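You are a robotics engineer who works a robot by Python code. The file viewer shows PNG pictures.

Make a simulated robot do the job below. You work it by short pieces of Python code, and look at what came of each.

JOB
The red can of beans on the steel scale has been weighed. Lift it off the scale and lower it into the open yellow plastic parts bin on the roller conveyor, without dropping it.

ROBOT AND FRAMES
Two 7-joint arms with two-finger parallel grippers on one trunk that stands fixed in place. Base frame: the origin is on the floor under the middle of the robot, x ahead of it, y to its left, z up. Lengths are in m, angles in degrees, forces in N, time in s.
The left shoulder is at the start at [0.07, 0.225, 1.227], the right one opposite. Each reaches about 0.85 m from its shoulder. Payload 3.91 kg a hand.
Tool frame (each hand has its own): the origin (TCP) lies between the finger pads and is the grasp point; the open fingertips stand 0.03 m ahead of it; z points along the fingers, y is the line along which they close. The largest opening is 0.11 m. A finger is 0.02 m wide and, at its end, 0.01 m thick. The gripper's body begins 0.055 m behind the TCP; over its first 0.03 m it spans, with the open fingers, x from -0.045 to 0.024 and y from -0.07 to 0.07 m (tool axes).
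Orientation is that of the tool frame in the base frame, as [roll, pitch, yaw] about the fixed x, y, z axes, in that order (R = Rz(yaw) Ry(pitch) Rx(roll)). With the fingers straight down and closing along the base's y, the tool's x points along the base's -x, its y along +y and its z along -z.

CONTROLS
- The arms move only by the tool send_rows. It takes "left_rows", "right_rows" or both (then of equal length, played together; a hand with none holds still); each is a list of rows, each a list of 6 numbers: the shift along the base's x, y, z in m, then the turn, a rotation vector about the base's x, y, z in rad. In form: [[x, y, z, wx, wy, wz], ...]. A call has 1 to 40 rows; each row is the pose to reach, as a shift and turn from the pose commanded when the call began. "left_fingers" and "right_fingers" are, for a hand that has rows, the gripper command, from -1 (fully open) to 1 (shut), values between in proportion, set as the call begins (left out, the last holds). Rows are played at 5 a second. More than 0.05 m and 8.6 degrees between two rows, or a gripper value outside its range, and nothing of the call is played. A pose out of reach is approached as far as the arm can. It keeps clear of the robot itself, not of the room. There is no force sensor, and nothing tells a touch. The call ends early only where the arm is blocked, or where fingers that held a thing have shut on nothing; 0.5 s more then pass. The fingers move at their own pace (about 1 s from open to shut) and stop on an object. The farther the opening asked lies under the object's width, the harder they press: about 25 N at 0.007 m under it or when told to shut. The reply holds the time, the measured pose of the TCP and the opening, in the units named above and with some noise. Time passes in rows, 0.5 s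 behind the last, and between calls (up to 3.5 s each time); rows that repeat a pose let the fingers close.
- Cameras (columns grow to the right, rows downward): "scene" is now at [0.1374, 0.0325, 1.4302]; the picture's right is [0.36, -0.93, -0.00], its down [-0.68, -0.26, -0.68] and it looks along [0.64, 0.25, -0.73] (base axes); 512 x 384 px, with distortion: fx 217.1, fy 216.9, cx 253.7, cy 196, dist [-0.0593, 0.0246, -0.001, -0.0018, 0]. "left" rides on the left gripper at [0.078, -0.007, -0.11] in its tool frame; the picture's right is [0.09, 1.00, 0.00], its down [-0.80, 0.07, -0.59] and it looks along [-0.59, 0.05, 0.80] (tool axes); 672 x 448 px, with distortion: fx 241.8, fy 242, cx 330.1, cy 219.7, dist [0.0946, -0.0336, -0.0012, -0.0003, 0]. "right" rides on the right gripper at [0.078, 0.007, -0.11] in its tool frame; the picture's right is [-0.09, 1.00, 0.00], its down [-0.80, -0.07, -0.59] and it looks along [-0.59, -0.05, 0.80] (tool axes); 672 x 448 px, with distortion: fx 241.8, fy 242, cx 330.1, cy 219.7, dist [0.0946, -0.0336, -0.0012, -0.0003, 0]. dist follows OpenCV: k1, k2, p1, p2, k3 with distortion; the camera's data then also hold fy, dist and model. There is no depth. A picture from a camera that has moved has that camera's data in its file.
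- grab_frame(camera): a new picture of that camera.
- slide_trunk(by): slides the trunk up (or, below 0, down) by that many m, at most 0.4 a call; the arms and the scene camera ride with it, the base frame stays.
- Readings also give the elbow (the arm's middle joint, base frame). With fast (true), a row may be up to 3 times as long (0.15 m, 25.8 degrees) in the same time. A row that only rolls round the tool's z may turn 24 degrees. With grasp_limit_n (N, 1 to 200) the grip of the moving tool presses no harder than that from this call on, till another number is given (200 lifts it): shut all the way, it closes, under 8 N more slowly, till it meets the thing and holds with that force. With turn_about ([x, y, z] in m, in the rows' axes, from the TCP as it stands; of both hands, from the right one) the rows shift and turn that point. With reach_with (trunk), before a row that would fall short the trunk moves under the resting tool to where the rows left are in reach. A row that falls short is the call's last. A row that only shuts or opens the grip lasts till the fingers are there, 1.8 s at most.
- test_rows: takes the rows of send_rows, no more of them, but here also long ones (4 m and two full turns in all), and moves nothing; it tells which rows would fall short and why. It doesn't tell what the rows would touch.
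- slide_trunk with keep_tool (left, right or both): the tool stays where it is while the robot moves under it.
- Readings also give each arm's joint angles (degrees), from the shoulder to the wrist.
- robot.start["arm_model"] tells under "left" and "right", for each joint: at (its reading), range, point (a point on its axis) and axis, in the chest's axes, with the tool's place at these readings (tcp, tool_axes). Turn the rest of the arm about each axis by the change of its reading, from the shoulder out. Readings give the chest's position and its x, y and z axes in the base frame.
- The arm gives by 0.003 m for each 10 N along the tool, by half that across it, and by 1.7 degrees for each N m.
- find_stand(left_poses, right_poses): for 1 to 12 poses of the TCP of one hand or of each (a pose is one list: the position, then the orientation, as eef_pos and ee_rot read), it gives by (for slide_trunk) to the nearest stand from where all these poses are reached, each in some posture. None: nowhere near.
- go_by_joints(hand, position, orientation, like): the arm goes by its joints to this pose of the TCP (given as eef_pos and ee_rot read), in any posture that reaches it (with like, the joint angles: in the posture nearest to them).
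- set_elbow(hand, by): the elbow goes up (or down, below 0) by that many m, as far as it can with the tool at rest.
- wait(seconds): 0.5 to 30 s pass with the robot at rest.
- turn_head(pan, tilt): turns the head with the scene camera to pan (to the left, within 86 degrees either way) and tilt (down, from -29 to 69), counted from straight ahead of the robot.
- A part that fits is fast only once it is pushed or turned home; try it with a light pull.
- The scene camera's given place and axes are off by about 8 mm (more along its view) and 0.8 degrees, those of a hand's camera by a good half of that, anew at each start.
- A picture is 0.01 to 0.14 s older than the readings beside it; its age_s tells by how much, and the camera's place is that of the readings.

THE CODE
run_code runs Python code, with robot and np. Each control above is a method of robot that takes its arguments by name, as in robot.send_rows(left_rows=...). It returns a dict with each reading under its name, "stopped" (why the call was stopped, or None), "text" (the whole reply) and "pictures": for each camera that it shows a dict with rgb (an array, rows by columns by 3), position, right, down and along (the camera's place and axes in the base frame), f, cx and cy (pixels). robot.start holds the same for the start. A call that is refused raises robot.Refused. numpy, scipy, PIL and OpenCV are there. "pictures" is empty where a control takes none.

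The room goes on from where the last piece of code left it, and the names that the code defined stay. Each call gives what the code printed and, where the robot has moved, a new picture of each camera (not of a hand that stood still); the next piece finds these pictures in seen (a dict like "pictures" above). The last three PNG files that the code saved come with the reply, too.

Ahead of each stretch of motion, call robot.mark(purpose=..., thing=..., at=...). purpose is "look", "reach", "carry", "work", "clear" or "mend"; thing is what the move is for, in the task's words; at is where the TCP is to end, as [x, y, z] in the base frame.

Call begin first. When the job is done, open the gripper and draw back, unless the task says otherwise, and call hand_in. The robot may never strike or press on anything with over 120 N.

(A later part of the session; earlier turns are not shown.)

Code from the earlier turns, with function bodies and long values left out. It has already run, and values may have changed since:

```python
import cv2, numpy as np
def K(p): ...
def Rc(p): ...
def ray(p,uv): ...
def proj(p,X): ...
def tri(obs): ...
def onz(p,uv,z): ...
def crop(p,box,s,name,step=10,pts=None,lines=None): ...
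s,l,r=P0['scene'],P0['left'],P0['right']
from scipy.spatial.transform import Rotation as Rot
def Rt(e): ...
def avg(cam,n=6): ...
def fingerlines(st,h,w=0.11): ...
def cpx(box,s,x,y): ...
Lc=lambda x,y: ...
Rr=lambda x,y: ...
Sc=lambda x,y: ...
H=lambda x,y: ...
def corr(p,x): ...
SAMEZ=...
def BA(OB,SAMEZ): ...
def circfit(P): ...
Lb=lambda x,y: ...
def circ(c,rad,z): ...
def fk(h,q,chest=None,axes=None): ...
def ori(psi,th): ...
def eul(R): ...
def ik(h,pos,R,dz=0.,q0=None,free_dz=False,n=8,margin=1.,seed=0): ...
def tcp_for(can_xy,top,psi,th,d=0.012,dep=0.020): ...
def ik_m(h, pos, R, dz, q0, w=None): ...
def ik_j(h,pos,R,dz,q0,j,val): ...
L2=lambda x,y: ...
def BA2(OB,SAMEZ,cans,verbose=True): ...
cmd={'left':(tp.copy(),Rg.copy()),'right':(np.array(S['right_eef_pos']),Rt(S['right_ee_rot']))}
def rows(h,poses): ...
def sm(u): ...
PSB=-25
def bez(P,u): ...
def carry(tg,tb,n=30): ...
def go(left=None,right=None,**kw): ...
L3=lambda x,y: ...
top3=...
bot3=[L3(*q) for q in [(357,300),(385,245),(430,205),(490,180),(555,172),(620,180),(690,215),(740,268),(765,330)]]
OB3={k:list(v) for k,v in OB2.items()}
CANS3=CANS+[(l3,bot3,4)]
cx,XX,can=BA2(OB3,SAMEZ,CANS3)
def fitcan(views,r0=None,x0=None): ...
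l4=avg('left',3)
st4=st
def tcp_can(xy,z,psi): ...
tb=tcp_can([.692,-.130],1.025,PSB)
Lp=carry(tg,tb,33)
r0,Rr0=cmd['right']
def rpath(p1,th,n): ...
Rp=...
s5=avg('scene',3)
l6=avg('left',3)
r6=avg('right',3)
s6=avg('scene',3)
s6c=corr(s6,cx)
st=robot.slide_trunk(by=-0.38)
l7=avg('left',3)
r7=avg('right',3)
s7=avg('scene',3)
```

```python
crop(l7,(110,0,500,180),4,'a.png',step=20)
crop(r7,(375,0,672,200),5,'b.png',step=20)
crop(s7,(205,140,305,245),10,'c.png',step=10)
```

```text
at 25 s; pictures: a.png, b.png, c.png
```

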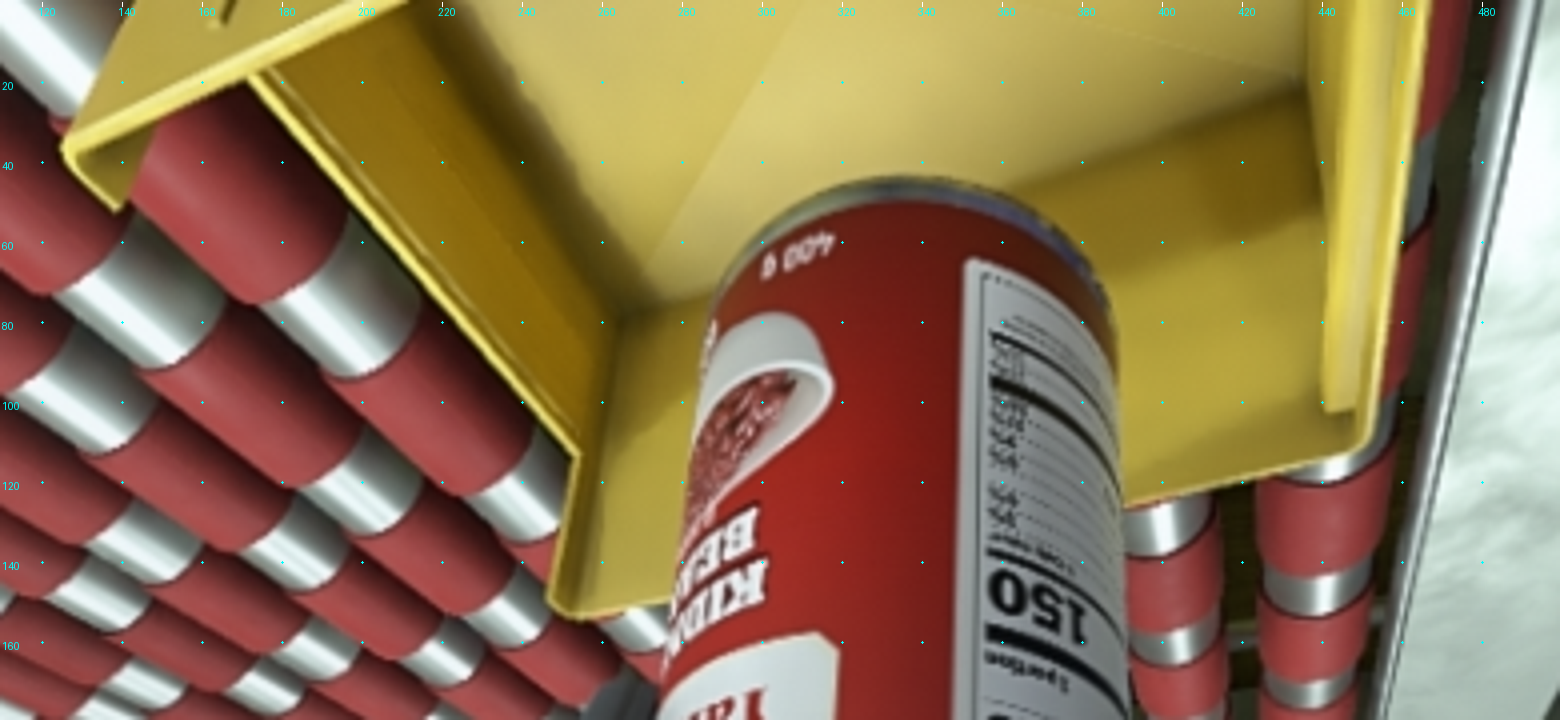

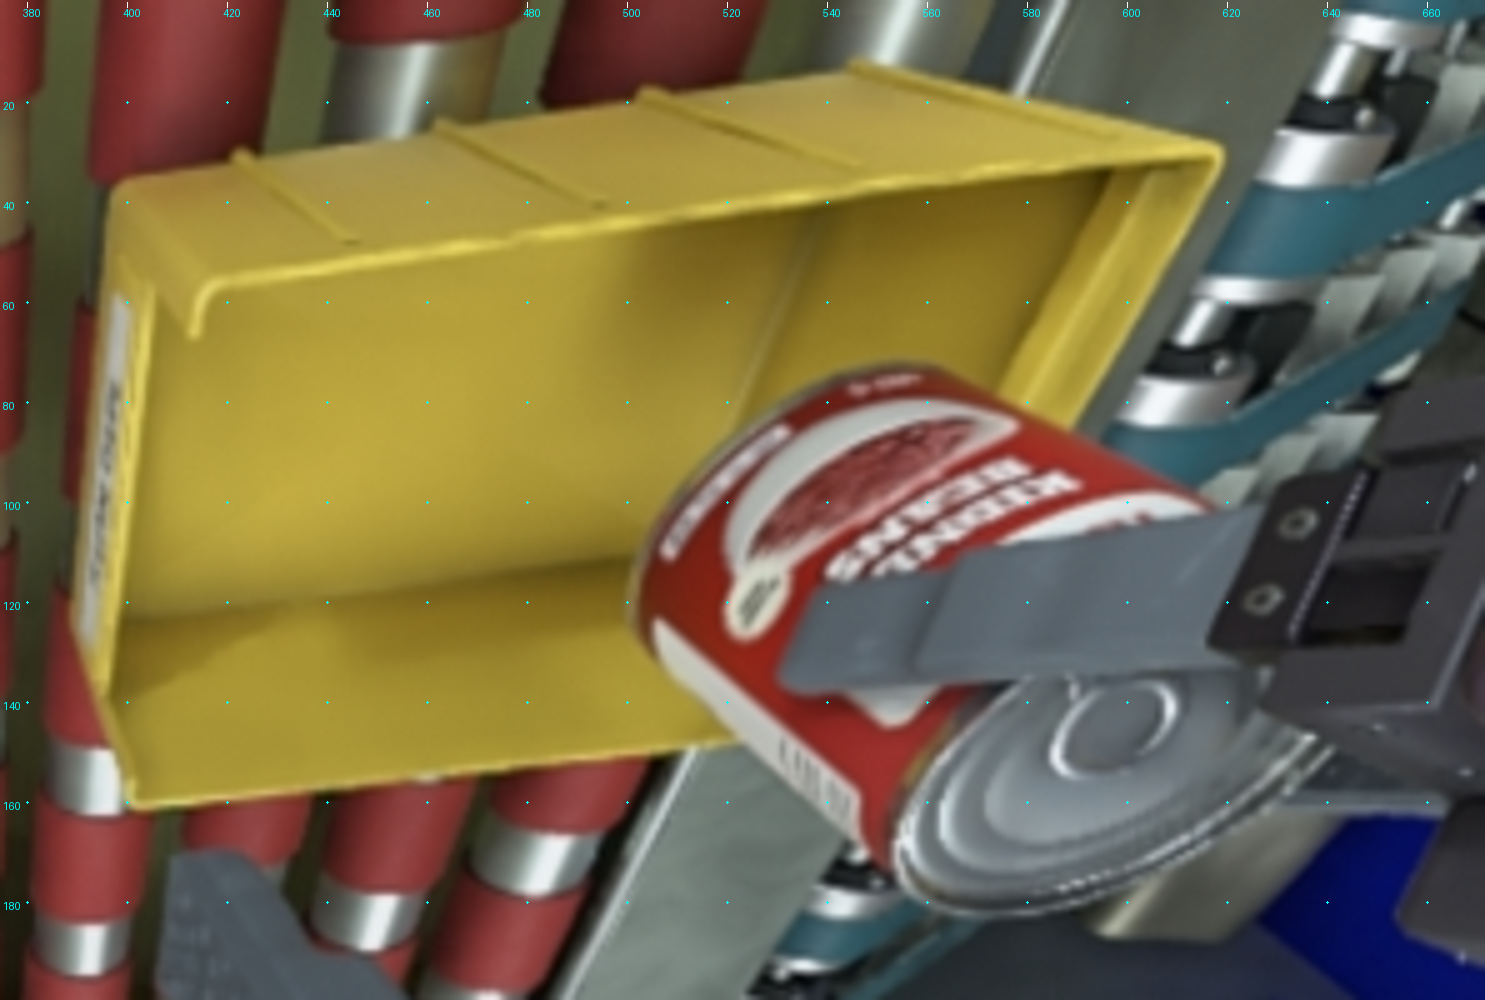

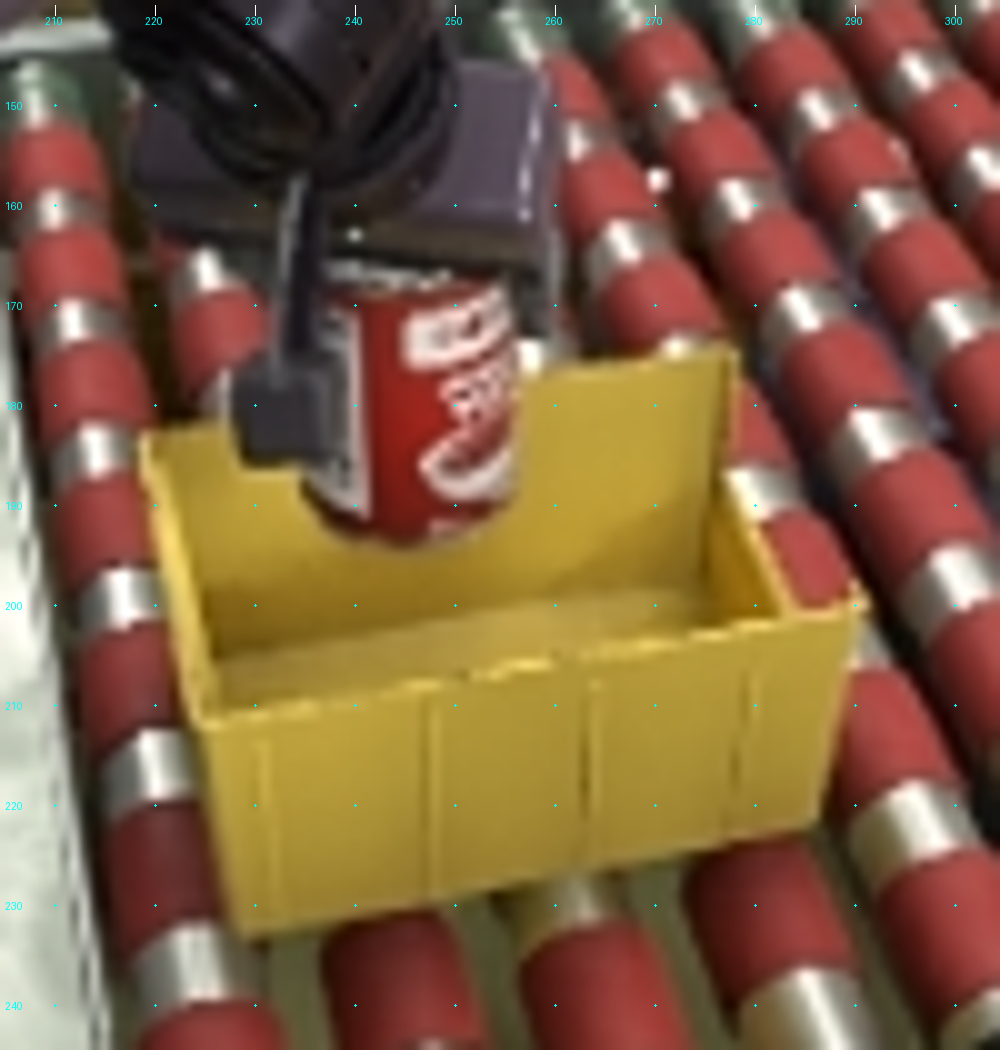

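```python
crop(r6,(355,0,495,100),8,'a.png',step=20)
crop(s6,(215,220,295,295),12,'b.png',step=10)
crop(s5,(215,220,295,295),12,'c.png',step=10)
```

```text
at 25 s; pictures: a.png, b.png, c.png
```

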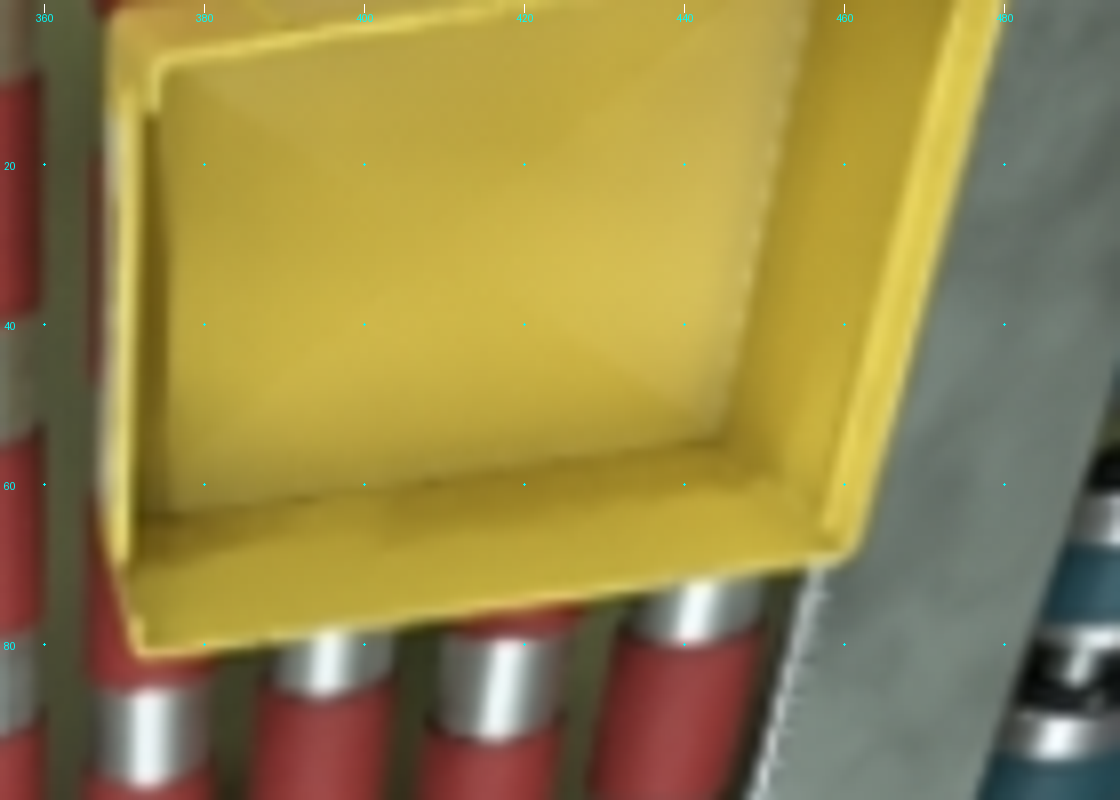

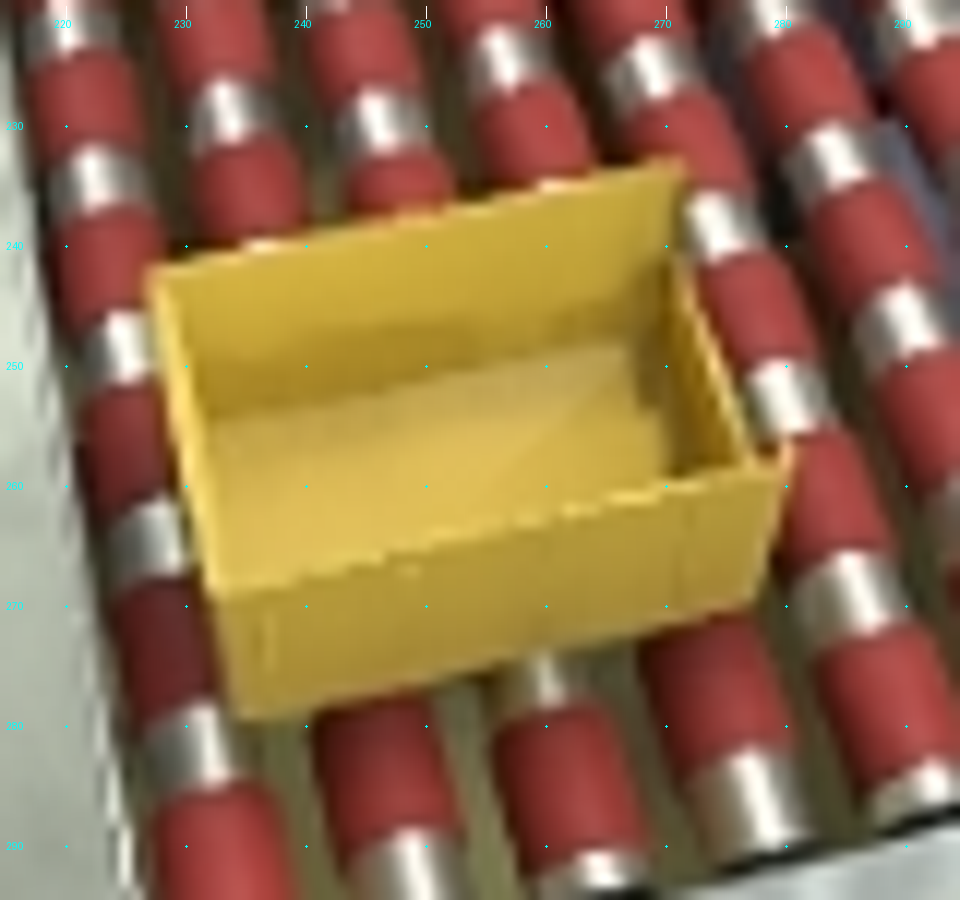

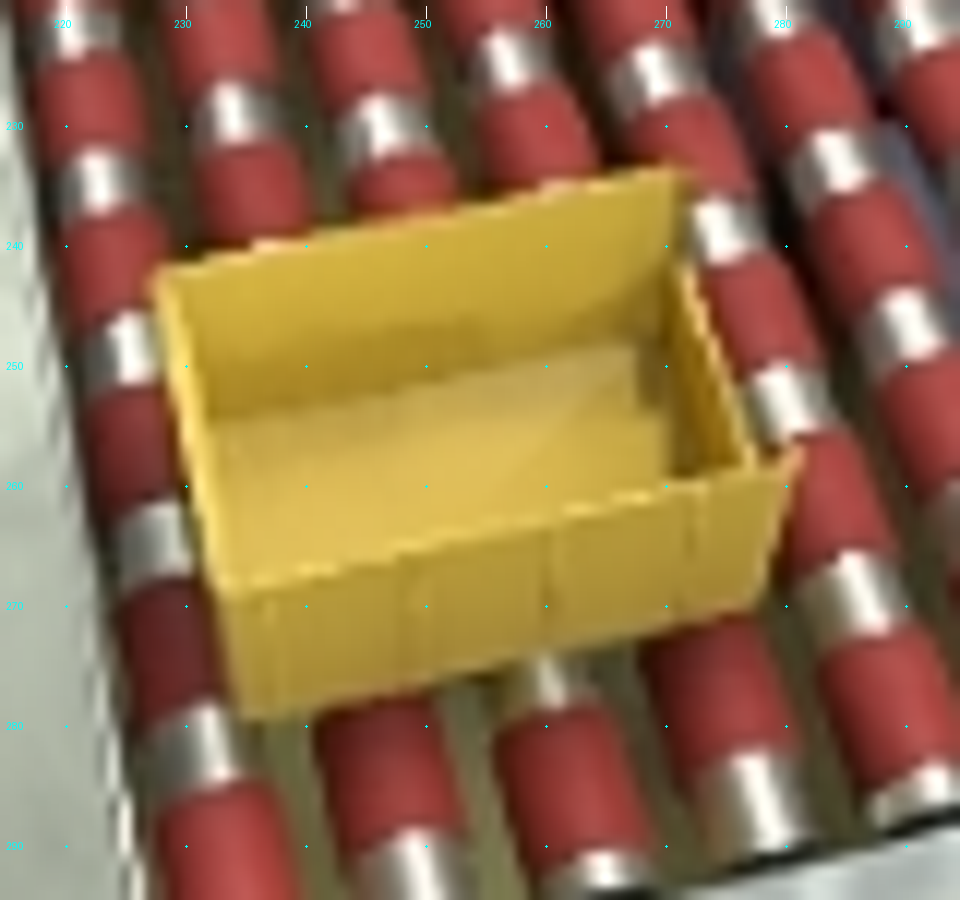

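```python
L7=lambda x,y:cpx((110,0),4,x,y); R7=lambda x,y:cpx((375,0),5,x,y); S7=lambda x,y:cpx((205,140),10,x,y)
R6=lambda x,y:cpx((355,0),8,x,y); S6=lambda x,y:cpx((215,220),12,x,y)
OB4={k:list(v) for k,v in OB3.items()}
OB4['near-left top']+=[(r7,R7(1222,148)),(s7,S7(200,726)),(s6,S6(216,597))]
OB4['far-left top']+=[(l7,L7(1368,450)),(s7,S7(141,432)),(s6,S6(147,269)),(r6,R6(853,558))]
OB4['far-right top']+=[(l7,L7(556,616)),(r7,R7(131,809)),(s7,S7(733,346)),(s6,S6(678,160)),(r6,R6(139,659))]
OB4['near-right top']+=[(l7,L7(61,146)),(r7,R7(203,285)),(s7,S7(867,607)),(s6,S6(794,466)),(r6,R6(158,62))]
OB4['near-left bot']+=[(s7,S7(242,938)),(s6,S6(239,722))]
OB4['near-right bot']+=[(r7,R7(113,186)),(s7,S7(817,822)),(s6,S6(756,603))]
OB4['nub']=[(l7,L7(118,209)),(r7,R7(195,337)),(r6,R6(153,110))]
OB4['floor FL']=[(l7,L7(1305,88)),(r6,R6(724,438)),(r,(358.3,160.5)),(s6,S6(203,418))]
OB4['floor FR']=[(l7,L7(622,318)),(s7,S7(708,588))]
OB4['lip far']=[(l7,L7(576,456)),(r7,R7(100,692)),(s7,S7(726,472)),(r6,R6(121,560))]
OB4['bowl7']=[(l7,L7(835,386)),(r7,R7(1019,425)),(s7,S7(421,459))]
OB4['400g']=[(l7,L7(797,254)),(r7,R7(884,384)),(s7,S7(453,528))]
SAMEZ4=SAMEZ+[['floor FL','floor FR']]; SAMEZ4[0]=SAMEZ[0]+['nub']
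cx,XX,can=BA2(OB4,SAMEZ4,CANS3)
```

```text
near-left top [ 0.6273 -0.0446  0.5113] [(0.1, -0.8), (-0.6, 0.8), (-0.4, -0.5), (0.2, 0.0), (0.1, 1.1), (-0.3, -0.5)]
far-left top [ 0.7742 -0.0437  0.5135] [(0.4, -0.3), (-0.3, 0.4), (-0.1, -0.3), (0.0, -0.2), (-0.1, 1.5), (0.1, 0.1), (0.2, 0.6)]
far-right top [ 0.7736 -0.2775  0.5142] [(0.3, 0.3), (0.2, 1.5), (-0.6, -0.9), (2.2, 0.8), (-0.3, -1.5), (0.0, 0.8), (0.8, 0.1), (-0.4, -0.5)]
near-right top [ 0.6283 -0.2775  0.5111] [(-0.2, -0.4), (-0.6, -0.0), (0.2, -0.4), (0.0, 0.2), (0.2, -0.5), (-0.2, 0.9), (0.2, -0.7), (-0.2, 0.5)]
near-left bot [ 0.631  -0.0496  0.3889] [(0.3, -0.3), (0.1, 0.9), (-0.0, -0.6), (0.0, 0.7), (0.2, -0.1)]
near-right bot [ 0.6322 -0.2749  0.3879] [(0.6, -0.6), (-0.0, 0.4), (-0.7, 0.1), (0.4, -0.2), (-0.2, 0.9), (0.4, -0.4)]
lab1 [0.4327 0.6684 0.9972] [(-0.2, -0.5), (0.3, 0.7), (0.2, -1.2), (-0.2, 0.1)]
lab2 [0.4326 0.6679 0.9794] [(-0.2, -0.8), (-0.0, 0.0), (0.4, -0.2), (-0.2, -0.0)]
bowl [0.4338 0.6664 0.9399] [(0.2, -0.7), (-0.4, -0.8), (0.9, 0.7), (-0.2, -0.1)]
scFR [0.6479 0.5755 0.899 ] [(-0.2, -0.6), (-0.0, 0.3), (0.4, -1.7), (-0.2, 0.4)]
scFL [0.65   0.8721 0.9   ] [(0.2, -0.3), (-0.3, -0.2), (0.4, 0.2)]
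spot [0.4509 0.609  0.7195] [(-0.0, 0.0), (-0.0, 0.0)]
ybox [0.7033 0.6107 0.4131] [(0.1, -0.9), (0.1, -0.1), (-0.1, -0.3)]
rbox [1.2897 1.0188 0.4132] [(-0.2, 0.1), (-0.1, 0.1)]
bb1 [1.3943 0.859  0.4128] [(0.1, 0.5), (0.3, 0.2), (-0.2, 0.0)]
bb2 [1.3387 0.9739 0.4133] [(-0.1, 0.7), (-0.1, 0.2), (0.2, 0.1)]
wsq [1.2421 0.1437 0.3677] [(-0.1, 0.2), (0.3, 1.1), (0.2, 1.3), (0.0, -1.3)]
rail [0.5189 0.1608 0.3837] [(0.1, -0.7), (0.2, -0.5), (-0.2, 0.1)]
wb1 [0.771  1.1594 0.7827] [(0.2, 0.3), (0.0, -0.0), (0.1, 0.3)]
wb2 [0.7778 1.171  0.8315] [(-0.1, -0.0), (-0.3, -0.2), (0.2, 0.6)]
pl1 [1.2573 0.0993 0.4001] [(0.4, -0.7), (0.2, -0.5)]
pl2 [0.5236 0.093  0.3729] [(-0.0, 0.0), (-0.0, -0.0)]
nf1 [0.4236 0.6801 0.9182] [(0.4, -0.2), (-0.2, 0.1)]
nf2 [0.4271 0.683  0.9953] [(0.7, -0.0), (-0.3, 0.0)]
n0 [0.4245 0.6893 0.9682] [(0.6, -0.1), (-0.3, 0.1)]
nub [ 0.6391 -0.278   0.5125] [(-0.1, -0.1), (0.1, -0.2), (0.1, 1.1)]
floor FL [ 0.7672 -0.0499  0.3979] [(-0.4, -0.1), (0.1, 0.5), (0.7, -0.3), (-1.4, 0.7)]
floor FR [ 0.7673 -0.2692  0.397 ] [(-0.2, -0.1), (-1.1, -0.8)]
lip far [ 0.7647 -0.2765  0.4569] [(-0.3, -0.1), (0.6, -0.0), (0.1, 0.5), (-0.3, 1.2)]
bowl7 [ 0.6534 -0.1259  0.5878] [(0.1, 0.4), (-0.2, -0.7), (-0.1, 1.4)]
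400g [ 0.6545 -0.1347  0.5588] [(-0.2, -0.1), (0.1, 0.4), (-0.6, 0.4)]
[[-0.5888  0.3925  0.697   0.4598  0.2288 -0.4903]
 [-0.8232  0.2185 -1.925  -1.4089  1.2205 -0.771 ]
 [ 1.5778  0.018  -2.6259 -0.6551 -0.4617  1.576 ]]
can [0.4594 0.6932 0.0384 1.0097 0.9044]
[[ 0.024   0.0448 -0.0656]
 [ 0.0237  0.0247 -0.0653]
 [ 0.0087  0.0556  0.0299]]
at 25 s; pictures: none, as the robot has not moved
```

```python
st=robot.slide_trunk(by=-0.115); print(st['stopped'],st['text']); st8=st
l8=avg('left',3); l8['cam']='left'; r8=avg('right',3); r8['cam']='right'; s8=avg('scene',3); s8['cam']='scene'
keys=['near-left top','far-left top','far-right top','near-right top','near-right bot','near-left bot','nub','floor FL','floor FR','lip far']
for p,box,sc_,n in ((l8,(0,0,672,300),2,'a.png'),(r8,(375,0,672,280),4,'b.png'),(s8,(200,130,305,225),9,'c.png')):
    crop(p,box,sc_,n,step=20,pts=proj(corr(p,cx),[XX[k] for k in keys]))
```

```text
None clock: 26.9
left_eef_pos: [0.6824, -0.1254, 0.5317]
left_ee_rot: [-179.8, 33.2, 155.1]
left_grip_width: 0.074
left_joint angles: [91.2, -9.3, -85.8, 40.7, -62.4, -15.4, 110.2]
left_elbow: [0.3628, 0.1576, 0.7406]
right_eef_pos: [0.633, -0.3909, 0.6538]
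right_ee_rot: [-179.8, 9.7, -180.0]
right_grip_width: 0.1098
right_joint angles: [129.9, 29.2, -144.7, 54.2, -73.7, 42.9, 108.5]
right_elbow: [0.2876, -0.3613, 0.8928]
trunk travel left (down, up): [-0.227, 0.713]
chest position: [0.0039, -0.0003, 0.7325]
chest axes: [[1.0, 0.0, -0.0058], [0.0, 1.0, 0.0019], [0.0058, -0.0019, 1.0]]
head pan, tilt: [-14.0, 44.0]
left [0. 0. 0.] [0. 0. 0.]
right [0. 0. 0.] [0. 0. 0.]
scene [0. 0. 0.] [0. 0. 0.]
at 27 s; pictures: scene, right, left, a.png, b.png, c.png
```

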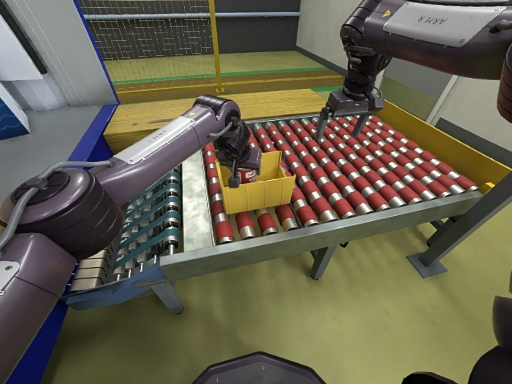

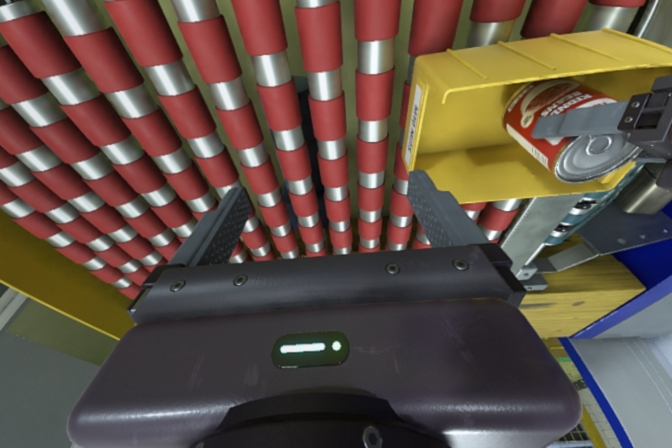

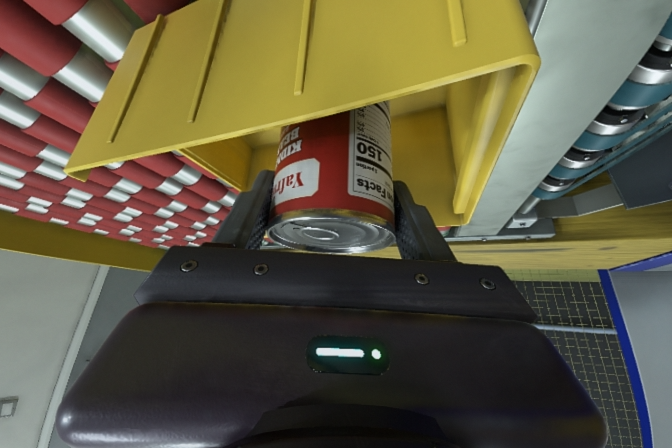

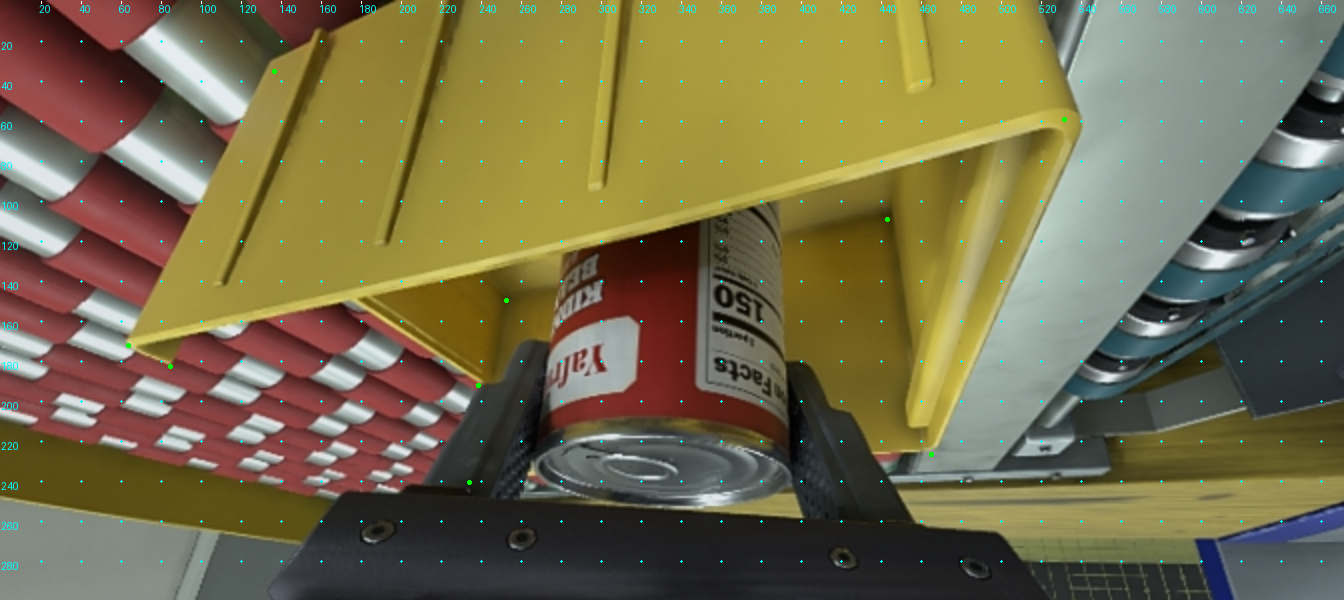

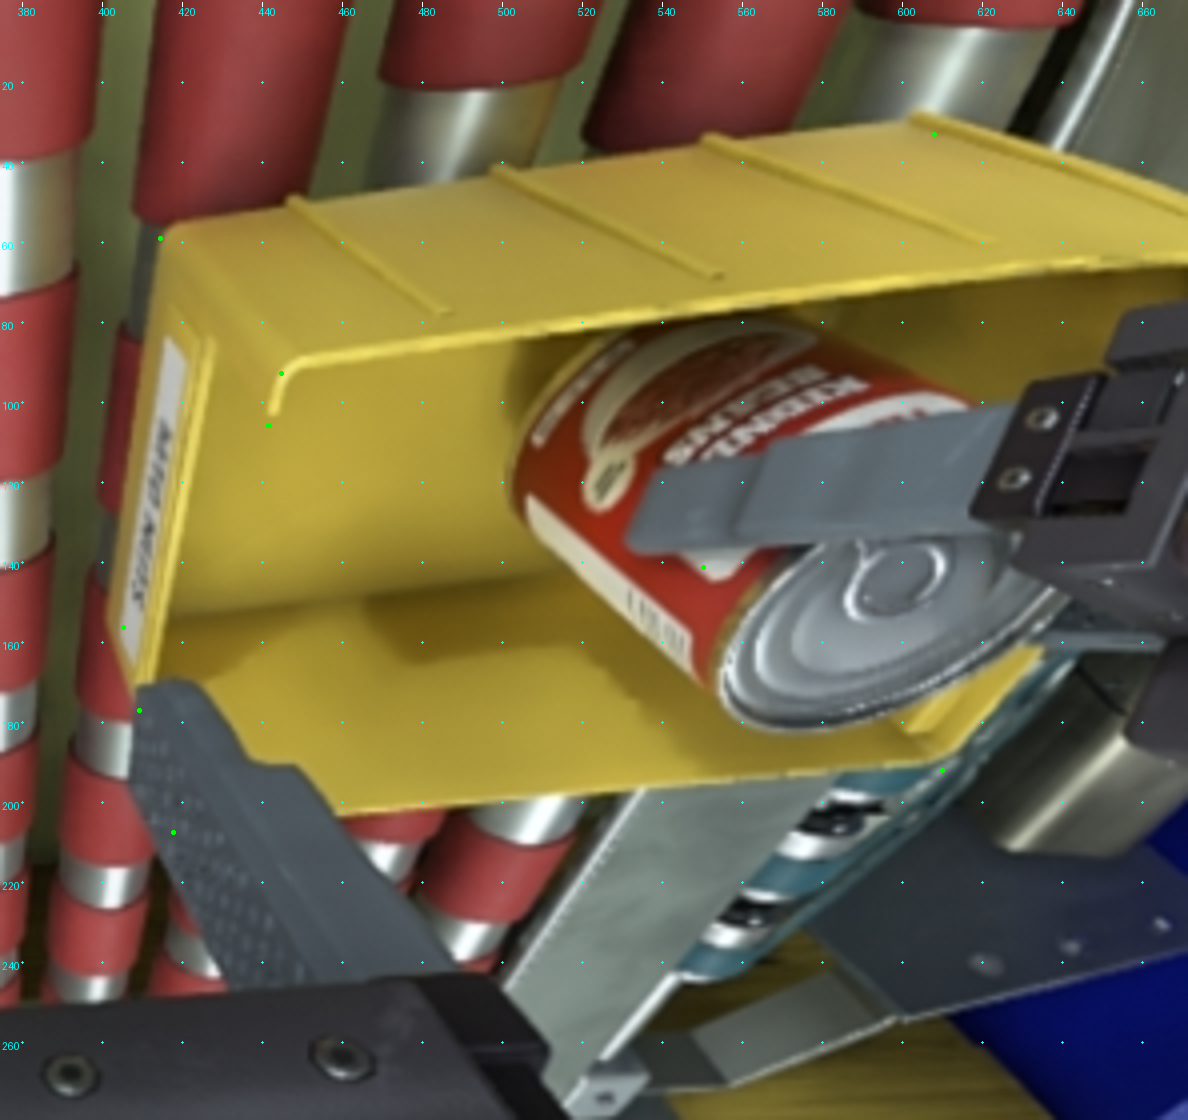

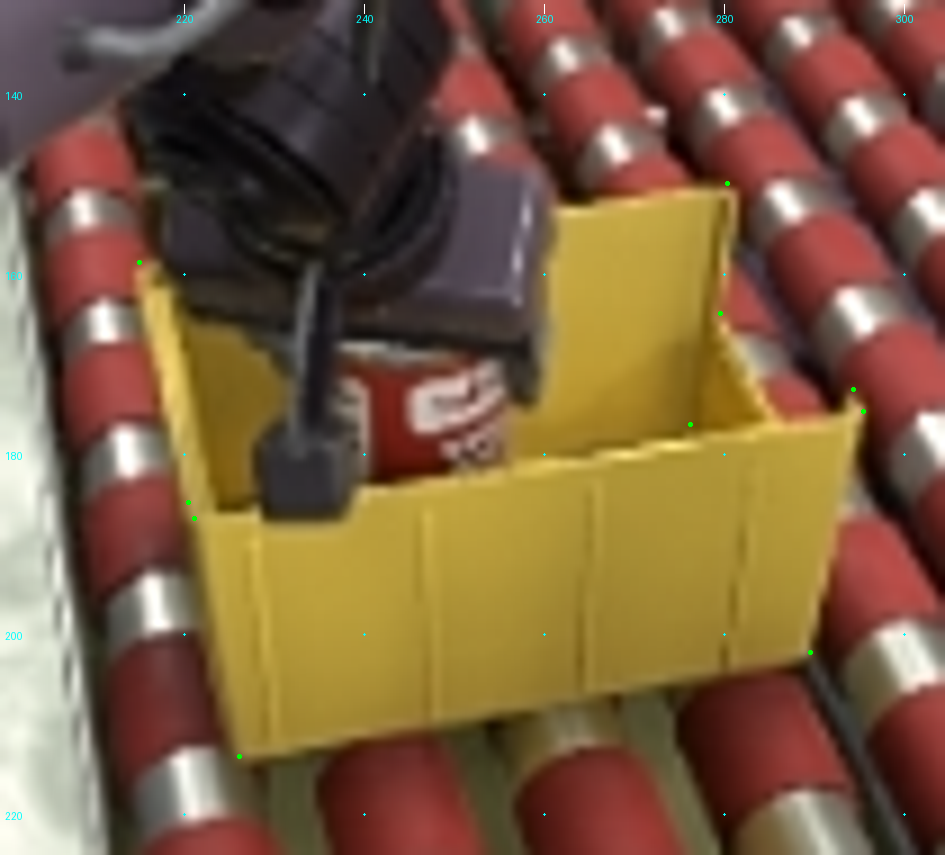

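```python
R8=lambda x,y:cpx((375,0),4,x,y)
OB5={k:list(v) for k,v in OB4.items()}
OB5['near-left top'].append((l8,H(1074,116))); OB5['far-left top']+=[(l8,H(933,451)),(r8,R8(940,765))]
OB5['near-right top']+=[(l8,H(127,341)),(r8,R8(285,363))]
OB5['nub']+=[(l8,H(169,364)),(r8,R8(273,415))]
OB5['near-right bot']+=[(l8,H(269,62)),(r8,R8(166,231))]
OB5['floor FL'].append((l8,H(891,208))); OB5['floor FR'].append((l8,H(503,297)))
OB5['rib1b']=[(l8,H(320,30)),(r8,R8(291,198)),(r7,R7(237,152))]
OB5['rib1t']=[(l8,H(220,285)),(r8,R8(444,314)),(r7,R7(351,241)),(l7,L7(218,26))]
OB5['rib2t']=[(l8,H(381,244)),(r8,R8(717,275)),(r7,R7(599,205))]
OB5['rib3t']=[(l8,H(596,189)),(r8,R8(990,241)),(r7,R7(858,165))]
cx,XX,can=BA2(OB5,SAMEZ4,CANS3,verbose=False)
for k in keys+['rib1b','rib1t','rib2t','rib3t','bowl7','400g']: print(k,XX[k])
for k in ['nub','near-right top','far-left top','floor FL','floor FR','rib1t']:
    print('left only',k,tri([(corr(p,cx),uv) for p,uv in OB5[k] if p is l7 or p is l8]))
sh=np.array([-3.3,-.6])
v,e=fitcan([(corr(l4,cx),np.array(top3)+sh,3),(corr(l4,cx),np.array(bot3)+[-2.2,-.5],4)],.0375); print(v, v[3]-st4['left_eef_pos'][2], v[4]-st4['left_eef_pos'][2])
cmd['left']=(np.array(st8['left_eef_pos']),cmd['left'][1])
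t8,Rb=cmd['left']
for xy in ([.698,-.146],[.696,-.142],[.70,-.155]):
    tf=tcp_can(xy,.487,PSB)
    print(xy,robot.test_rows(left_rows=rows('left',[(t8+(tf-t8)*u,Rb) for u in (.25,.5,.75,1)]))['text'], np.round(ik_m('left',tf,Rb,-.494,st8['left_joint angles'])[1]))
```

```text
[[-0.553   0.1849  0.601   0.3049  0.1551 -0.4476]
 [-0.8369  0.6753 -1.9872 -0.8376  1.3793 -0.8951]
 [ 1.4903  0.7026 -2.5619  0.0895 -0.357   1.7977]]
can [0.4588 0.6931 0.0383 1.0106 0.9053]
[[ 0.0242  0.044  -0.0672]
 [ 0.0238  0.0243 -0.0669]
 [ 0.0081  0.0557  0.0295]]
near-left top [ 0.6274 -0.0434  0.5118]
far-left top [ 0.7743 -0.043   0.5126]
far-right top [ 0.7727 -0.2772  0.5145]
near-right top [ 0.6276 -0.277   0.5113]
near-right bot [ 0.6296 -0.274   0.3883]
near-left bot [ 0.6295 -0.049   0.3895]
nub [ 0.6385 -0.2774  0.513 ]
floor FL [ 0.7688 -0.048   0.3913]
floor FR [ 0.7704 -0.2743  0.3912]
lip far [ 0.7643 -0.2761  0.4574]
rib1b [ 0.6252 -0.2389  0.3942]
rib1t [ 0.626  -0.2385  0.5003]
rib2t [ 0.6255 -0.1797  0.5   ]
rib3t [ 0.6255 -0.121   0.5003]
bowl7 [ 0.6535 -0.1258  0.5885]
400g [ 0.6545 -0.1346  0.5594]
left only nub (array([ 0.6392, -0.279 ,  0.5122]), [array([-0.3, -0.2]), array([0.4, 0.1])])
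left only near-right top (array([ 0.6283, -0.2788,  0.5104]), [array([-0.3, -0.2]), array([0.4, 0.1])])
left only far-left top (array([ 0.7767, -0.0426,  0.5117]), [array([ 0.4, -0.1]), array([-0.5,  0. ])])
left only floor FL (array([ 0.7778, -0.0467,  0.382 ]), [array([ 0.8, -0.4]), array([-0.9,  0.3])])
left only floor FR (array([ 0.7687, -0.2721,  0.3934]), [array([-1. , -0.4]), array([1.1, 0.4])])
left only rib1t (array([ 0.6269, -0.2404,  0.499 ]), [array([0.6, 0.2]), array([-0.4, -0.3])])
[ 0.4598  0.692  -1.5513  1.0089  0.8998] 0.01379241919593388 -0.09531588486665032
[0.698, -0.146] every row is in reach [ 74. -16. -51.  30. -51. -45.  74.]
[0.696, -0.142] every row is in reach [ 77. -15. -59.  30. -55. -39.  82.]
[0.7, -0.155] every row is in reach [ 71. -18. -42.  30. -44. -53.  62.]
at 27 s; pictures: scene
```

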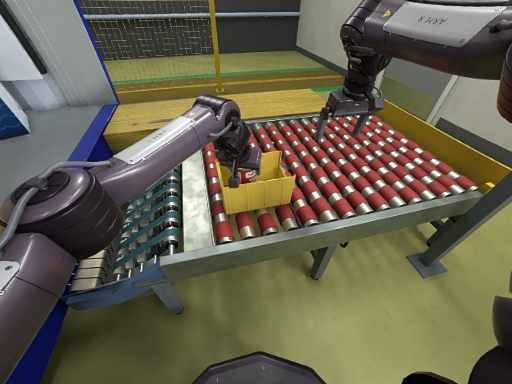

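```python
tf=tcp_can([.698,-.146],.4855,PSB)
robot.mark(purpose="carry",thing="red can of beans",at=[float(v) for v in tf])
zs_=[.08,.25,.46,.65,.79,.88,.94,.98,1]; ws=[.15,.5,.85,1,1,1,1,1,1]
st=go([(t8+(tf-t8)*np.array([w,w,z]),Rb) for w,z in zip(ws,zs_)]); st9=st; print(tf)
l9=avg('left',3); l9['cam']='left'; r9=avg('right',3); r9['cam']='right'; s9=avg('scene',3); s9['cam']='scene'
for p,box,sc_,n in ((l9,(0,0,672,300),2,'a.png'),(r9,(375,0,672,280),4,'b.png'),(s9,(200,130,305,225),9,'c.png')):
    crop(p,box,sc_,n,step=20,pts=proj(corr(p,cx),[XX[k] for k in keys+['rib1t','rib2t','rib3t']]))
```

```text
stopped: None
clock: 28.7
left_eef_pos: [0.6901, -0.1419, 0.4884]
left_ee_rot: [-179.9, 33.2, 155.1]
left_grip_width: 0.074
left_joint angles: [87.3, -16.0, -88.2, 29.3, -56.7, -14.1, 105.1]
left_elbow: [0.3545, 0.1222, 0.7186]
right_eef_pos: [0.6329, -0.3914, 0.6538]
right_ee_rot: [-179.8, 9.7, -180.0]
right_grip_width: 0.1098
right_joint angles: [129.8, 29.1, -144.8, 54.0, -73.6, 43.1, 108.4]
right_elbow: [0.2876, -0.3613, 0.8928]
left joints allow a turn about the tool's z of: [140.0, -130.0]
trunk travel left (down, up): [-0.227, 0.713]
chest position: [0.0036, -0.0021, 0.7337]
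chest axes: [[1.0, 0.0, -0.0048], [0.0, 1.0, 0.0019], [0.0048, -0.0019, 1.0]]
head pan, tilt: [-14.0, 44.0]
[ 0.6895 -0.142   0.4855]
left [0. 0. 0.] [0. 0. 0.]
right [0. 0. 0.] [0. 0. 0.]
scene [0. 0. 0.] [0. 0. 0.]
at 29 s; pictures: scene, left, a.png, b.png, c.png
```

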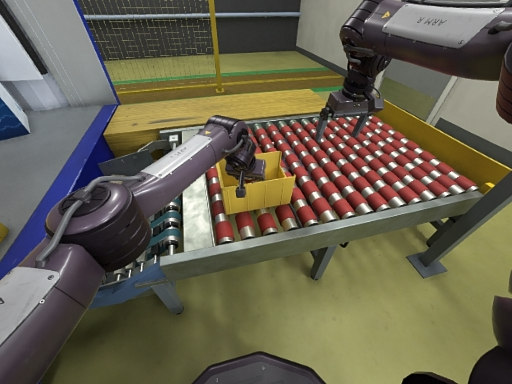

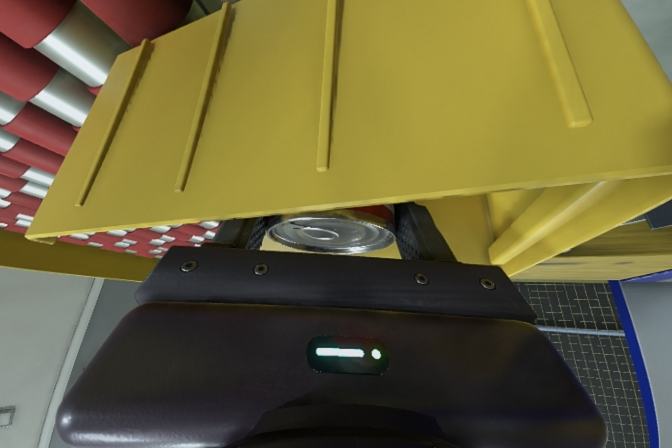

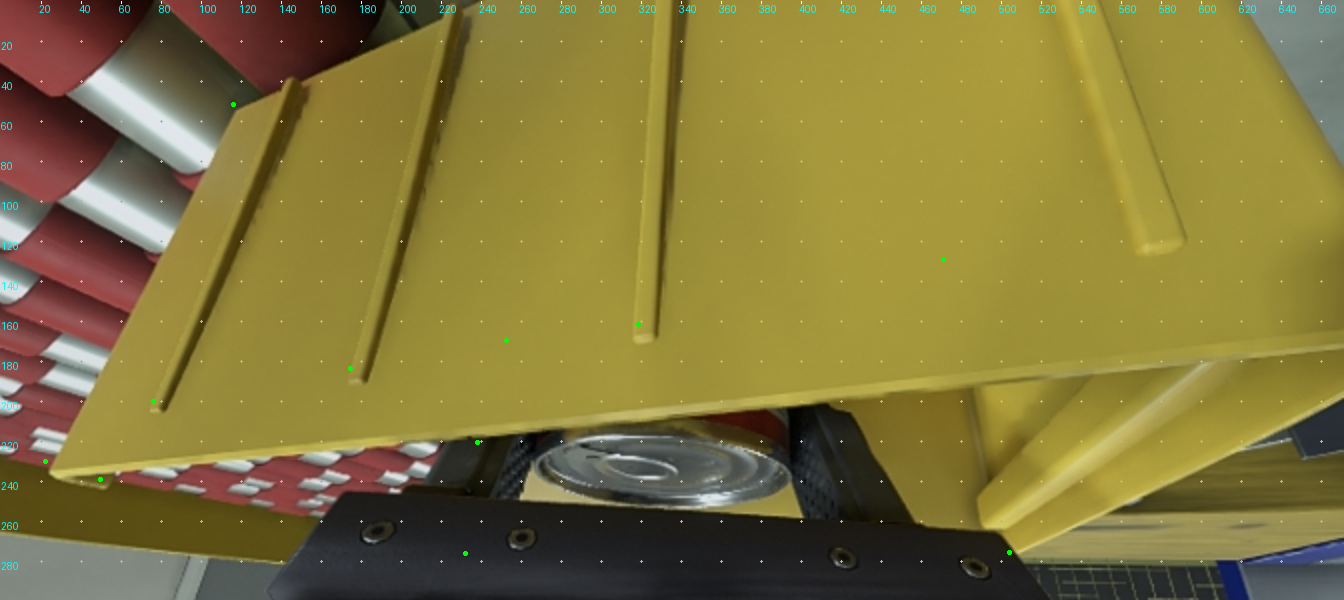

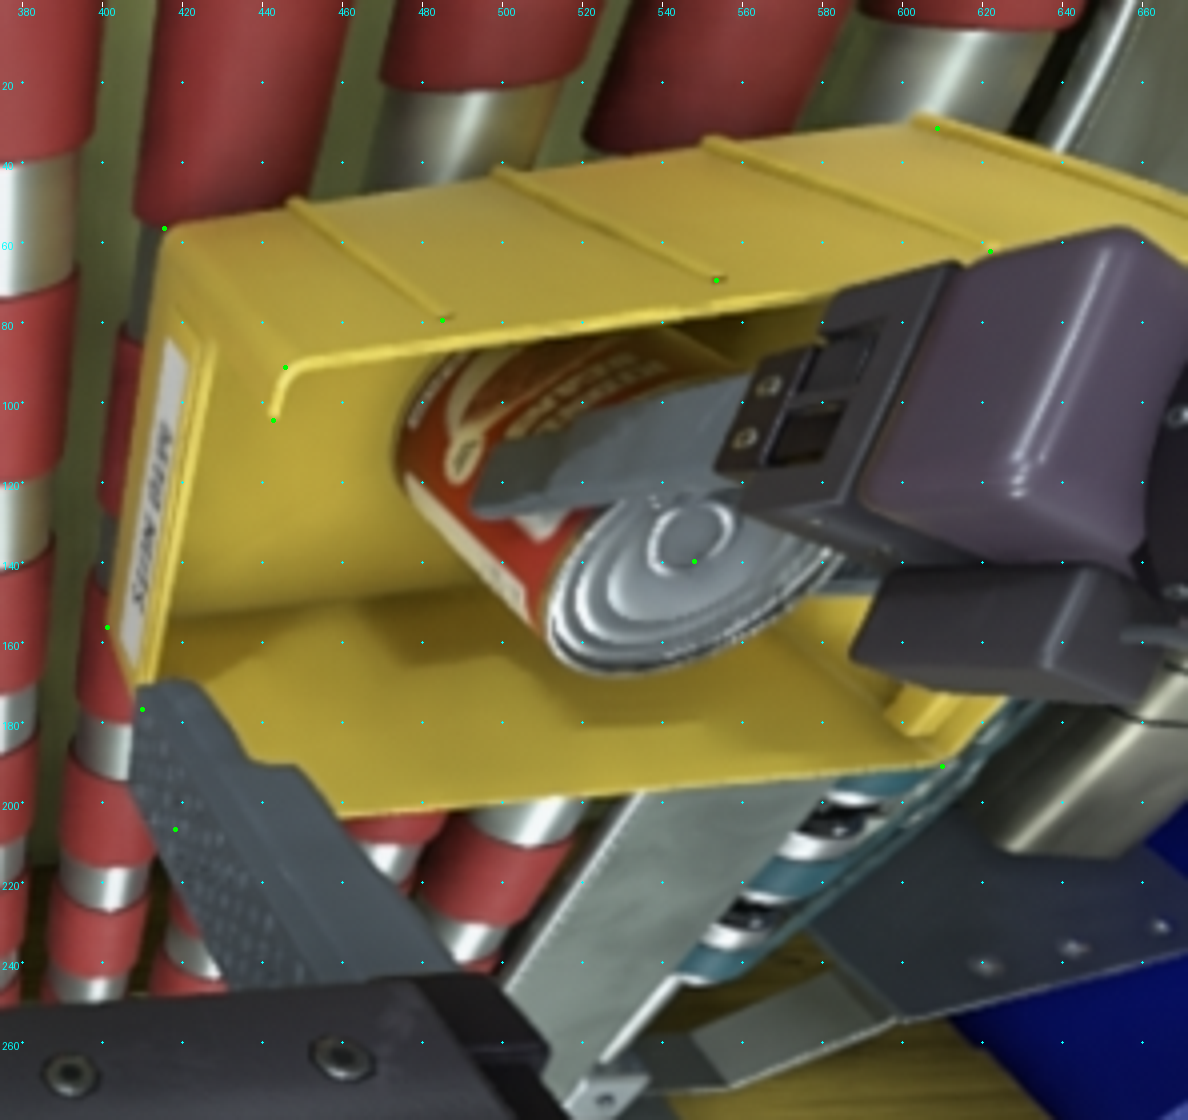

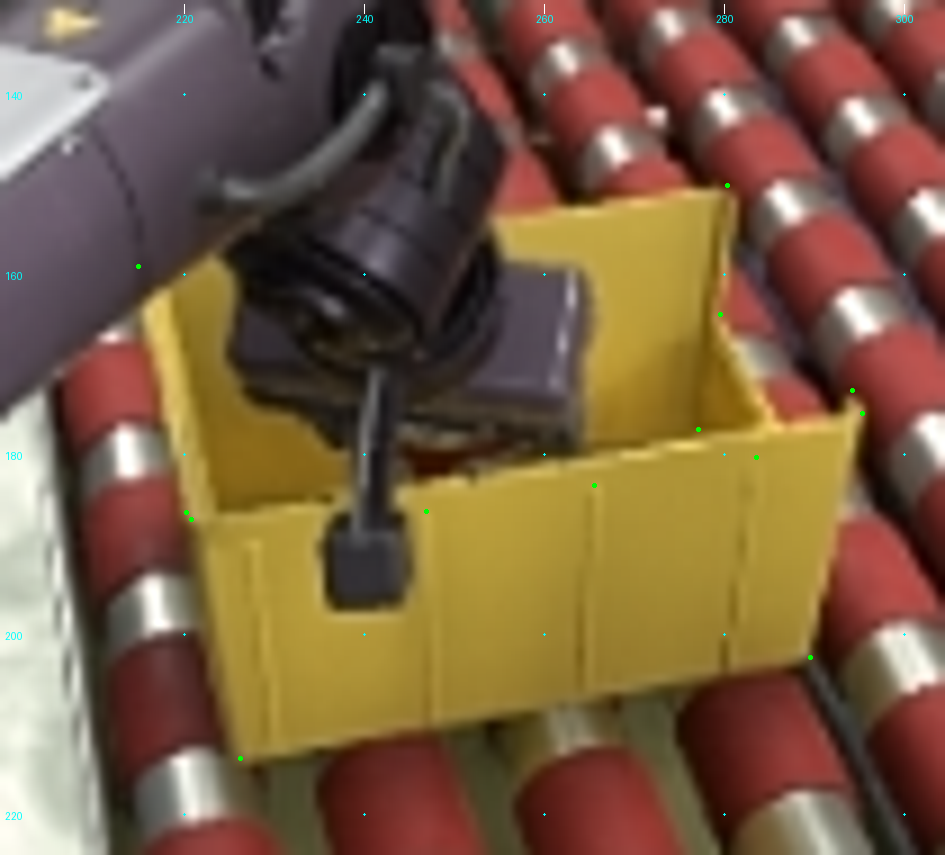

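```python
def shift(a,b,box):
    x0,y0,x1,y1=box
    A=cv2.cvtColor(a['rgb'],cv2.COLOR_RGB2GRAY).astype(np.float32)[y0:y1,x0:x1];B=cv2.cvtColor(b['rgb'],cv2.COLOR_RGB2GRAY).astype(np.float32)[y0:y1,x0:x1]
    W=np.eye(2,3,dtype=np.float32)
    try:
        c,W=cv2.findTransformECC(A,B,W,cv2.MOTION_TRANSLATION,(3,200,1e-6),None,1); return np.round(W[:,2],2),round(c,2)
    except Exception as e: return None
lid=(285,214,380,252)
print('lid on scale -> hanging',shift(l4,l8,lid),'hanging->hanging',shift(l7,l8,lid),'hanging -> now',shift(l8,l9,lid),'scale->now',shift(l4,l9,lid))
print('right bg',shift(r8,r9,(100,10,380,160)),'bin',shift(r8,r9,(412,55,470,110)),'scene bg',shift(s8,s9,(310,130,450,220)),'far',shift(s8,s9,(100,10,300,90)))
R8_=R8
top9=[R8(*q) for q in [(546,622),(556,575),(585,530),(562,657),(610,675),(680,665),(750,634),(805,592),(835,555)]]
bot9=[R8(*q) for q in [(447,354),(420,380),(402,413),(394,450),(398,482)]]
r9c=corr(r9,cx)
for z in (.498,.502,.506): print('top',z,circfit(np.array([onz(r9c,q,z) for q in top9])))
crop(r9,(455,70,545,170),10,'a.png',step=20)
crop(r9c,(455,70,600,180),7,'b.png',step=20,lines=[proj(r9c,circ([.698,-.146],.0375,z)) for z in (.391,.501)])
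```

```text
lid on scale -> hanging (array([18.76, -1.39], dtype=float32), 0.22) hanging->hanging (array([-0.03, -0.03], dtype=float32), 0.97) hanging -> now (array([0.08, 0.13], dtype=float32), 0.9) scale->now (array([15.95, -1.03], dtype=float32), 0.21)
right bg (array([-0.16,  0.45], dtype=float32), 0.99) bin (array([0.2 , 0.57], dtype=float32), 0.97) scene bg (array([-0.1 ,  0.16], dtype=float32), 0.99) far (array([0.16, 0.24], dtype=float32), 0.97)
top 0.498 (array([ 0.7   , -0.1433]), np.float64(0.03746291406444917))
top 0.502 (array([ 0.6974, -0.147 ]), np.float64(0.03688655996413484))
top 0.506 (array([ 0.6948, -0.1506]), np.float64(0.036310205863829235))
at 29 s; pictures: a.png, b.png
```

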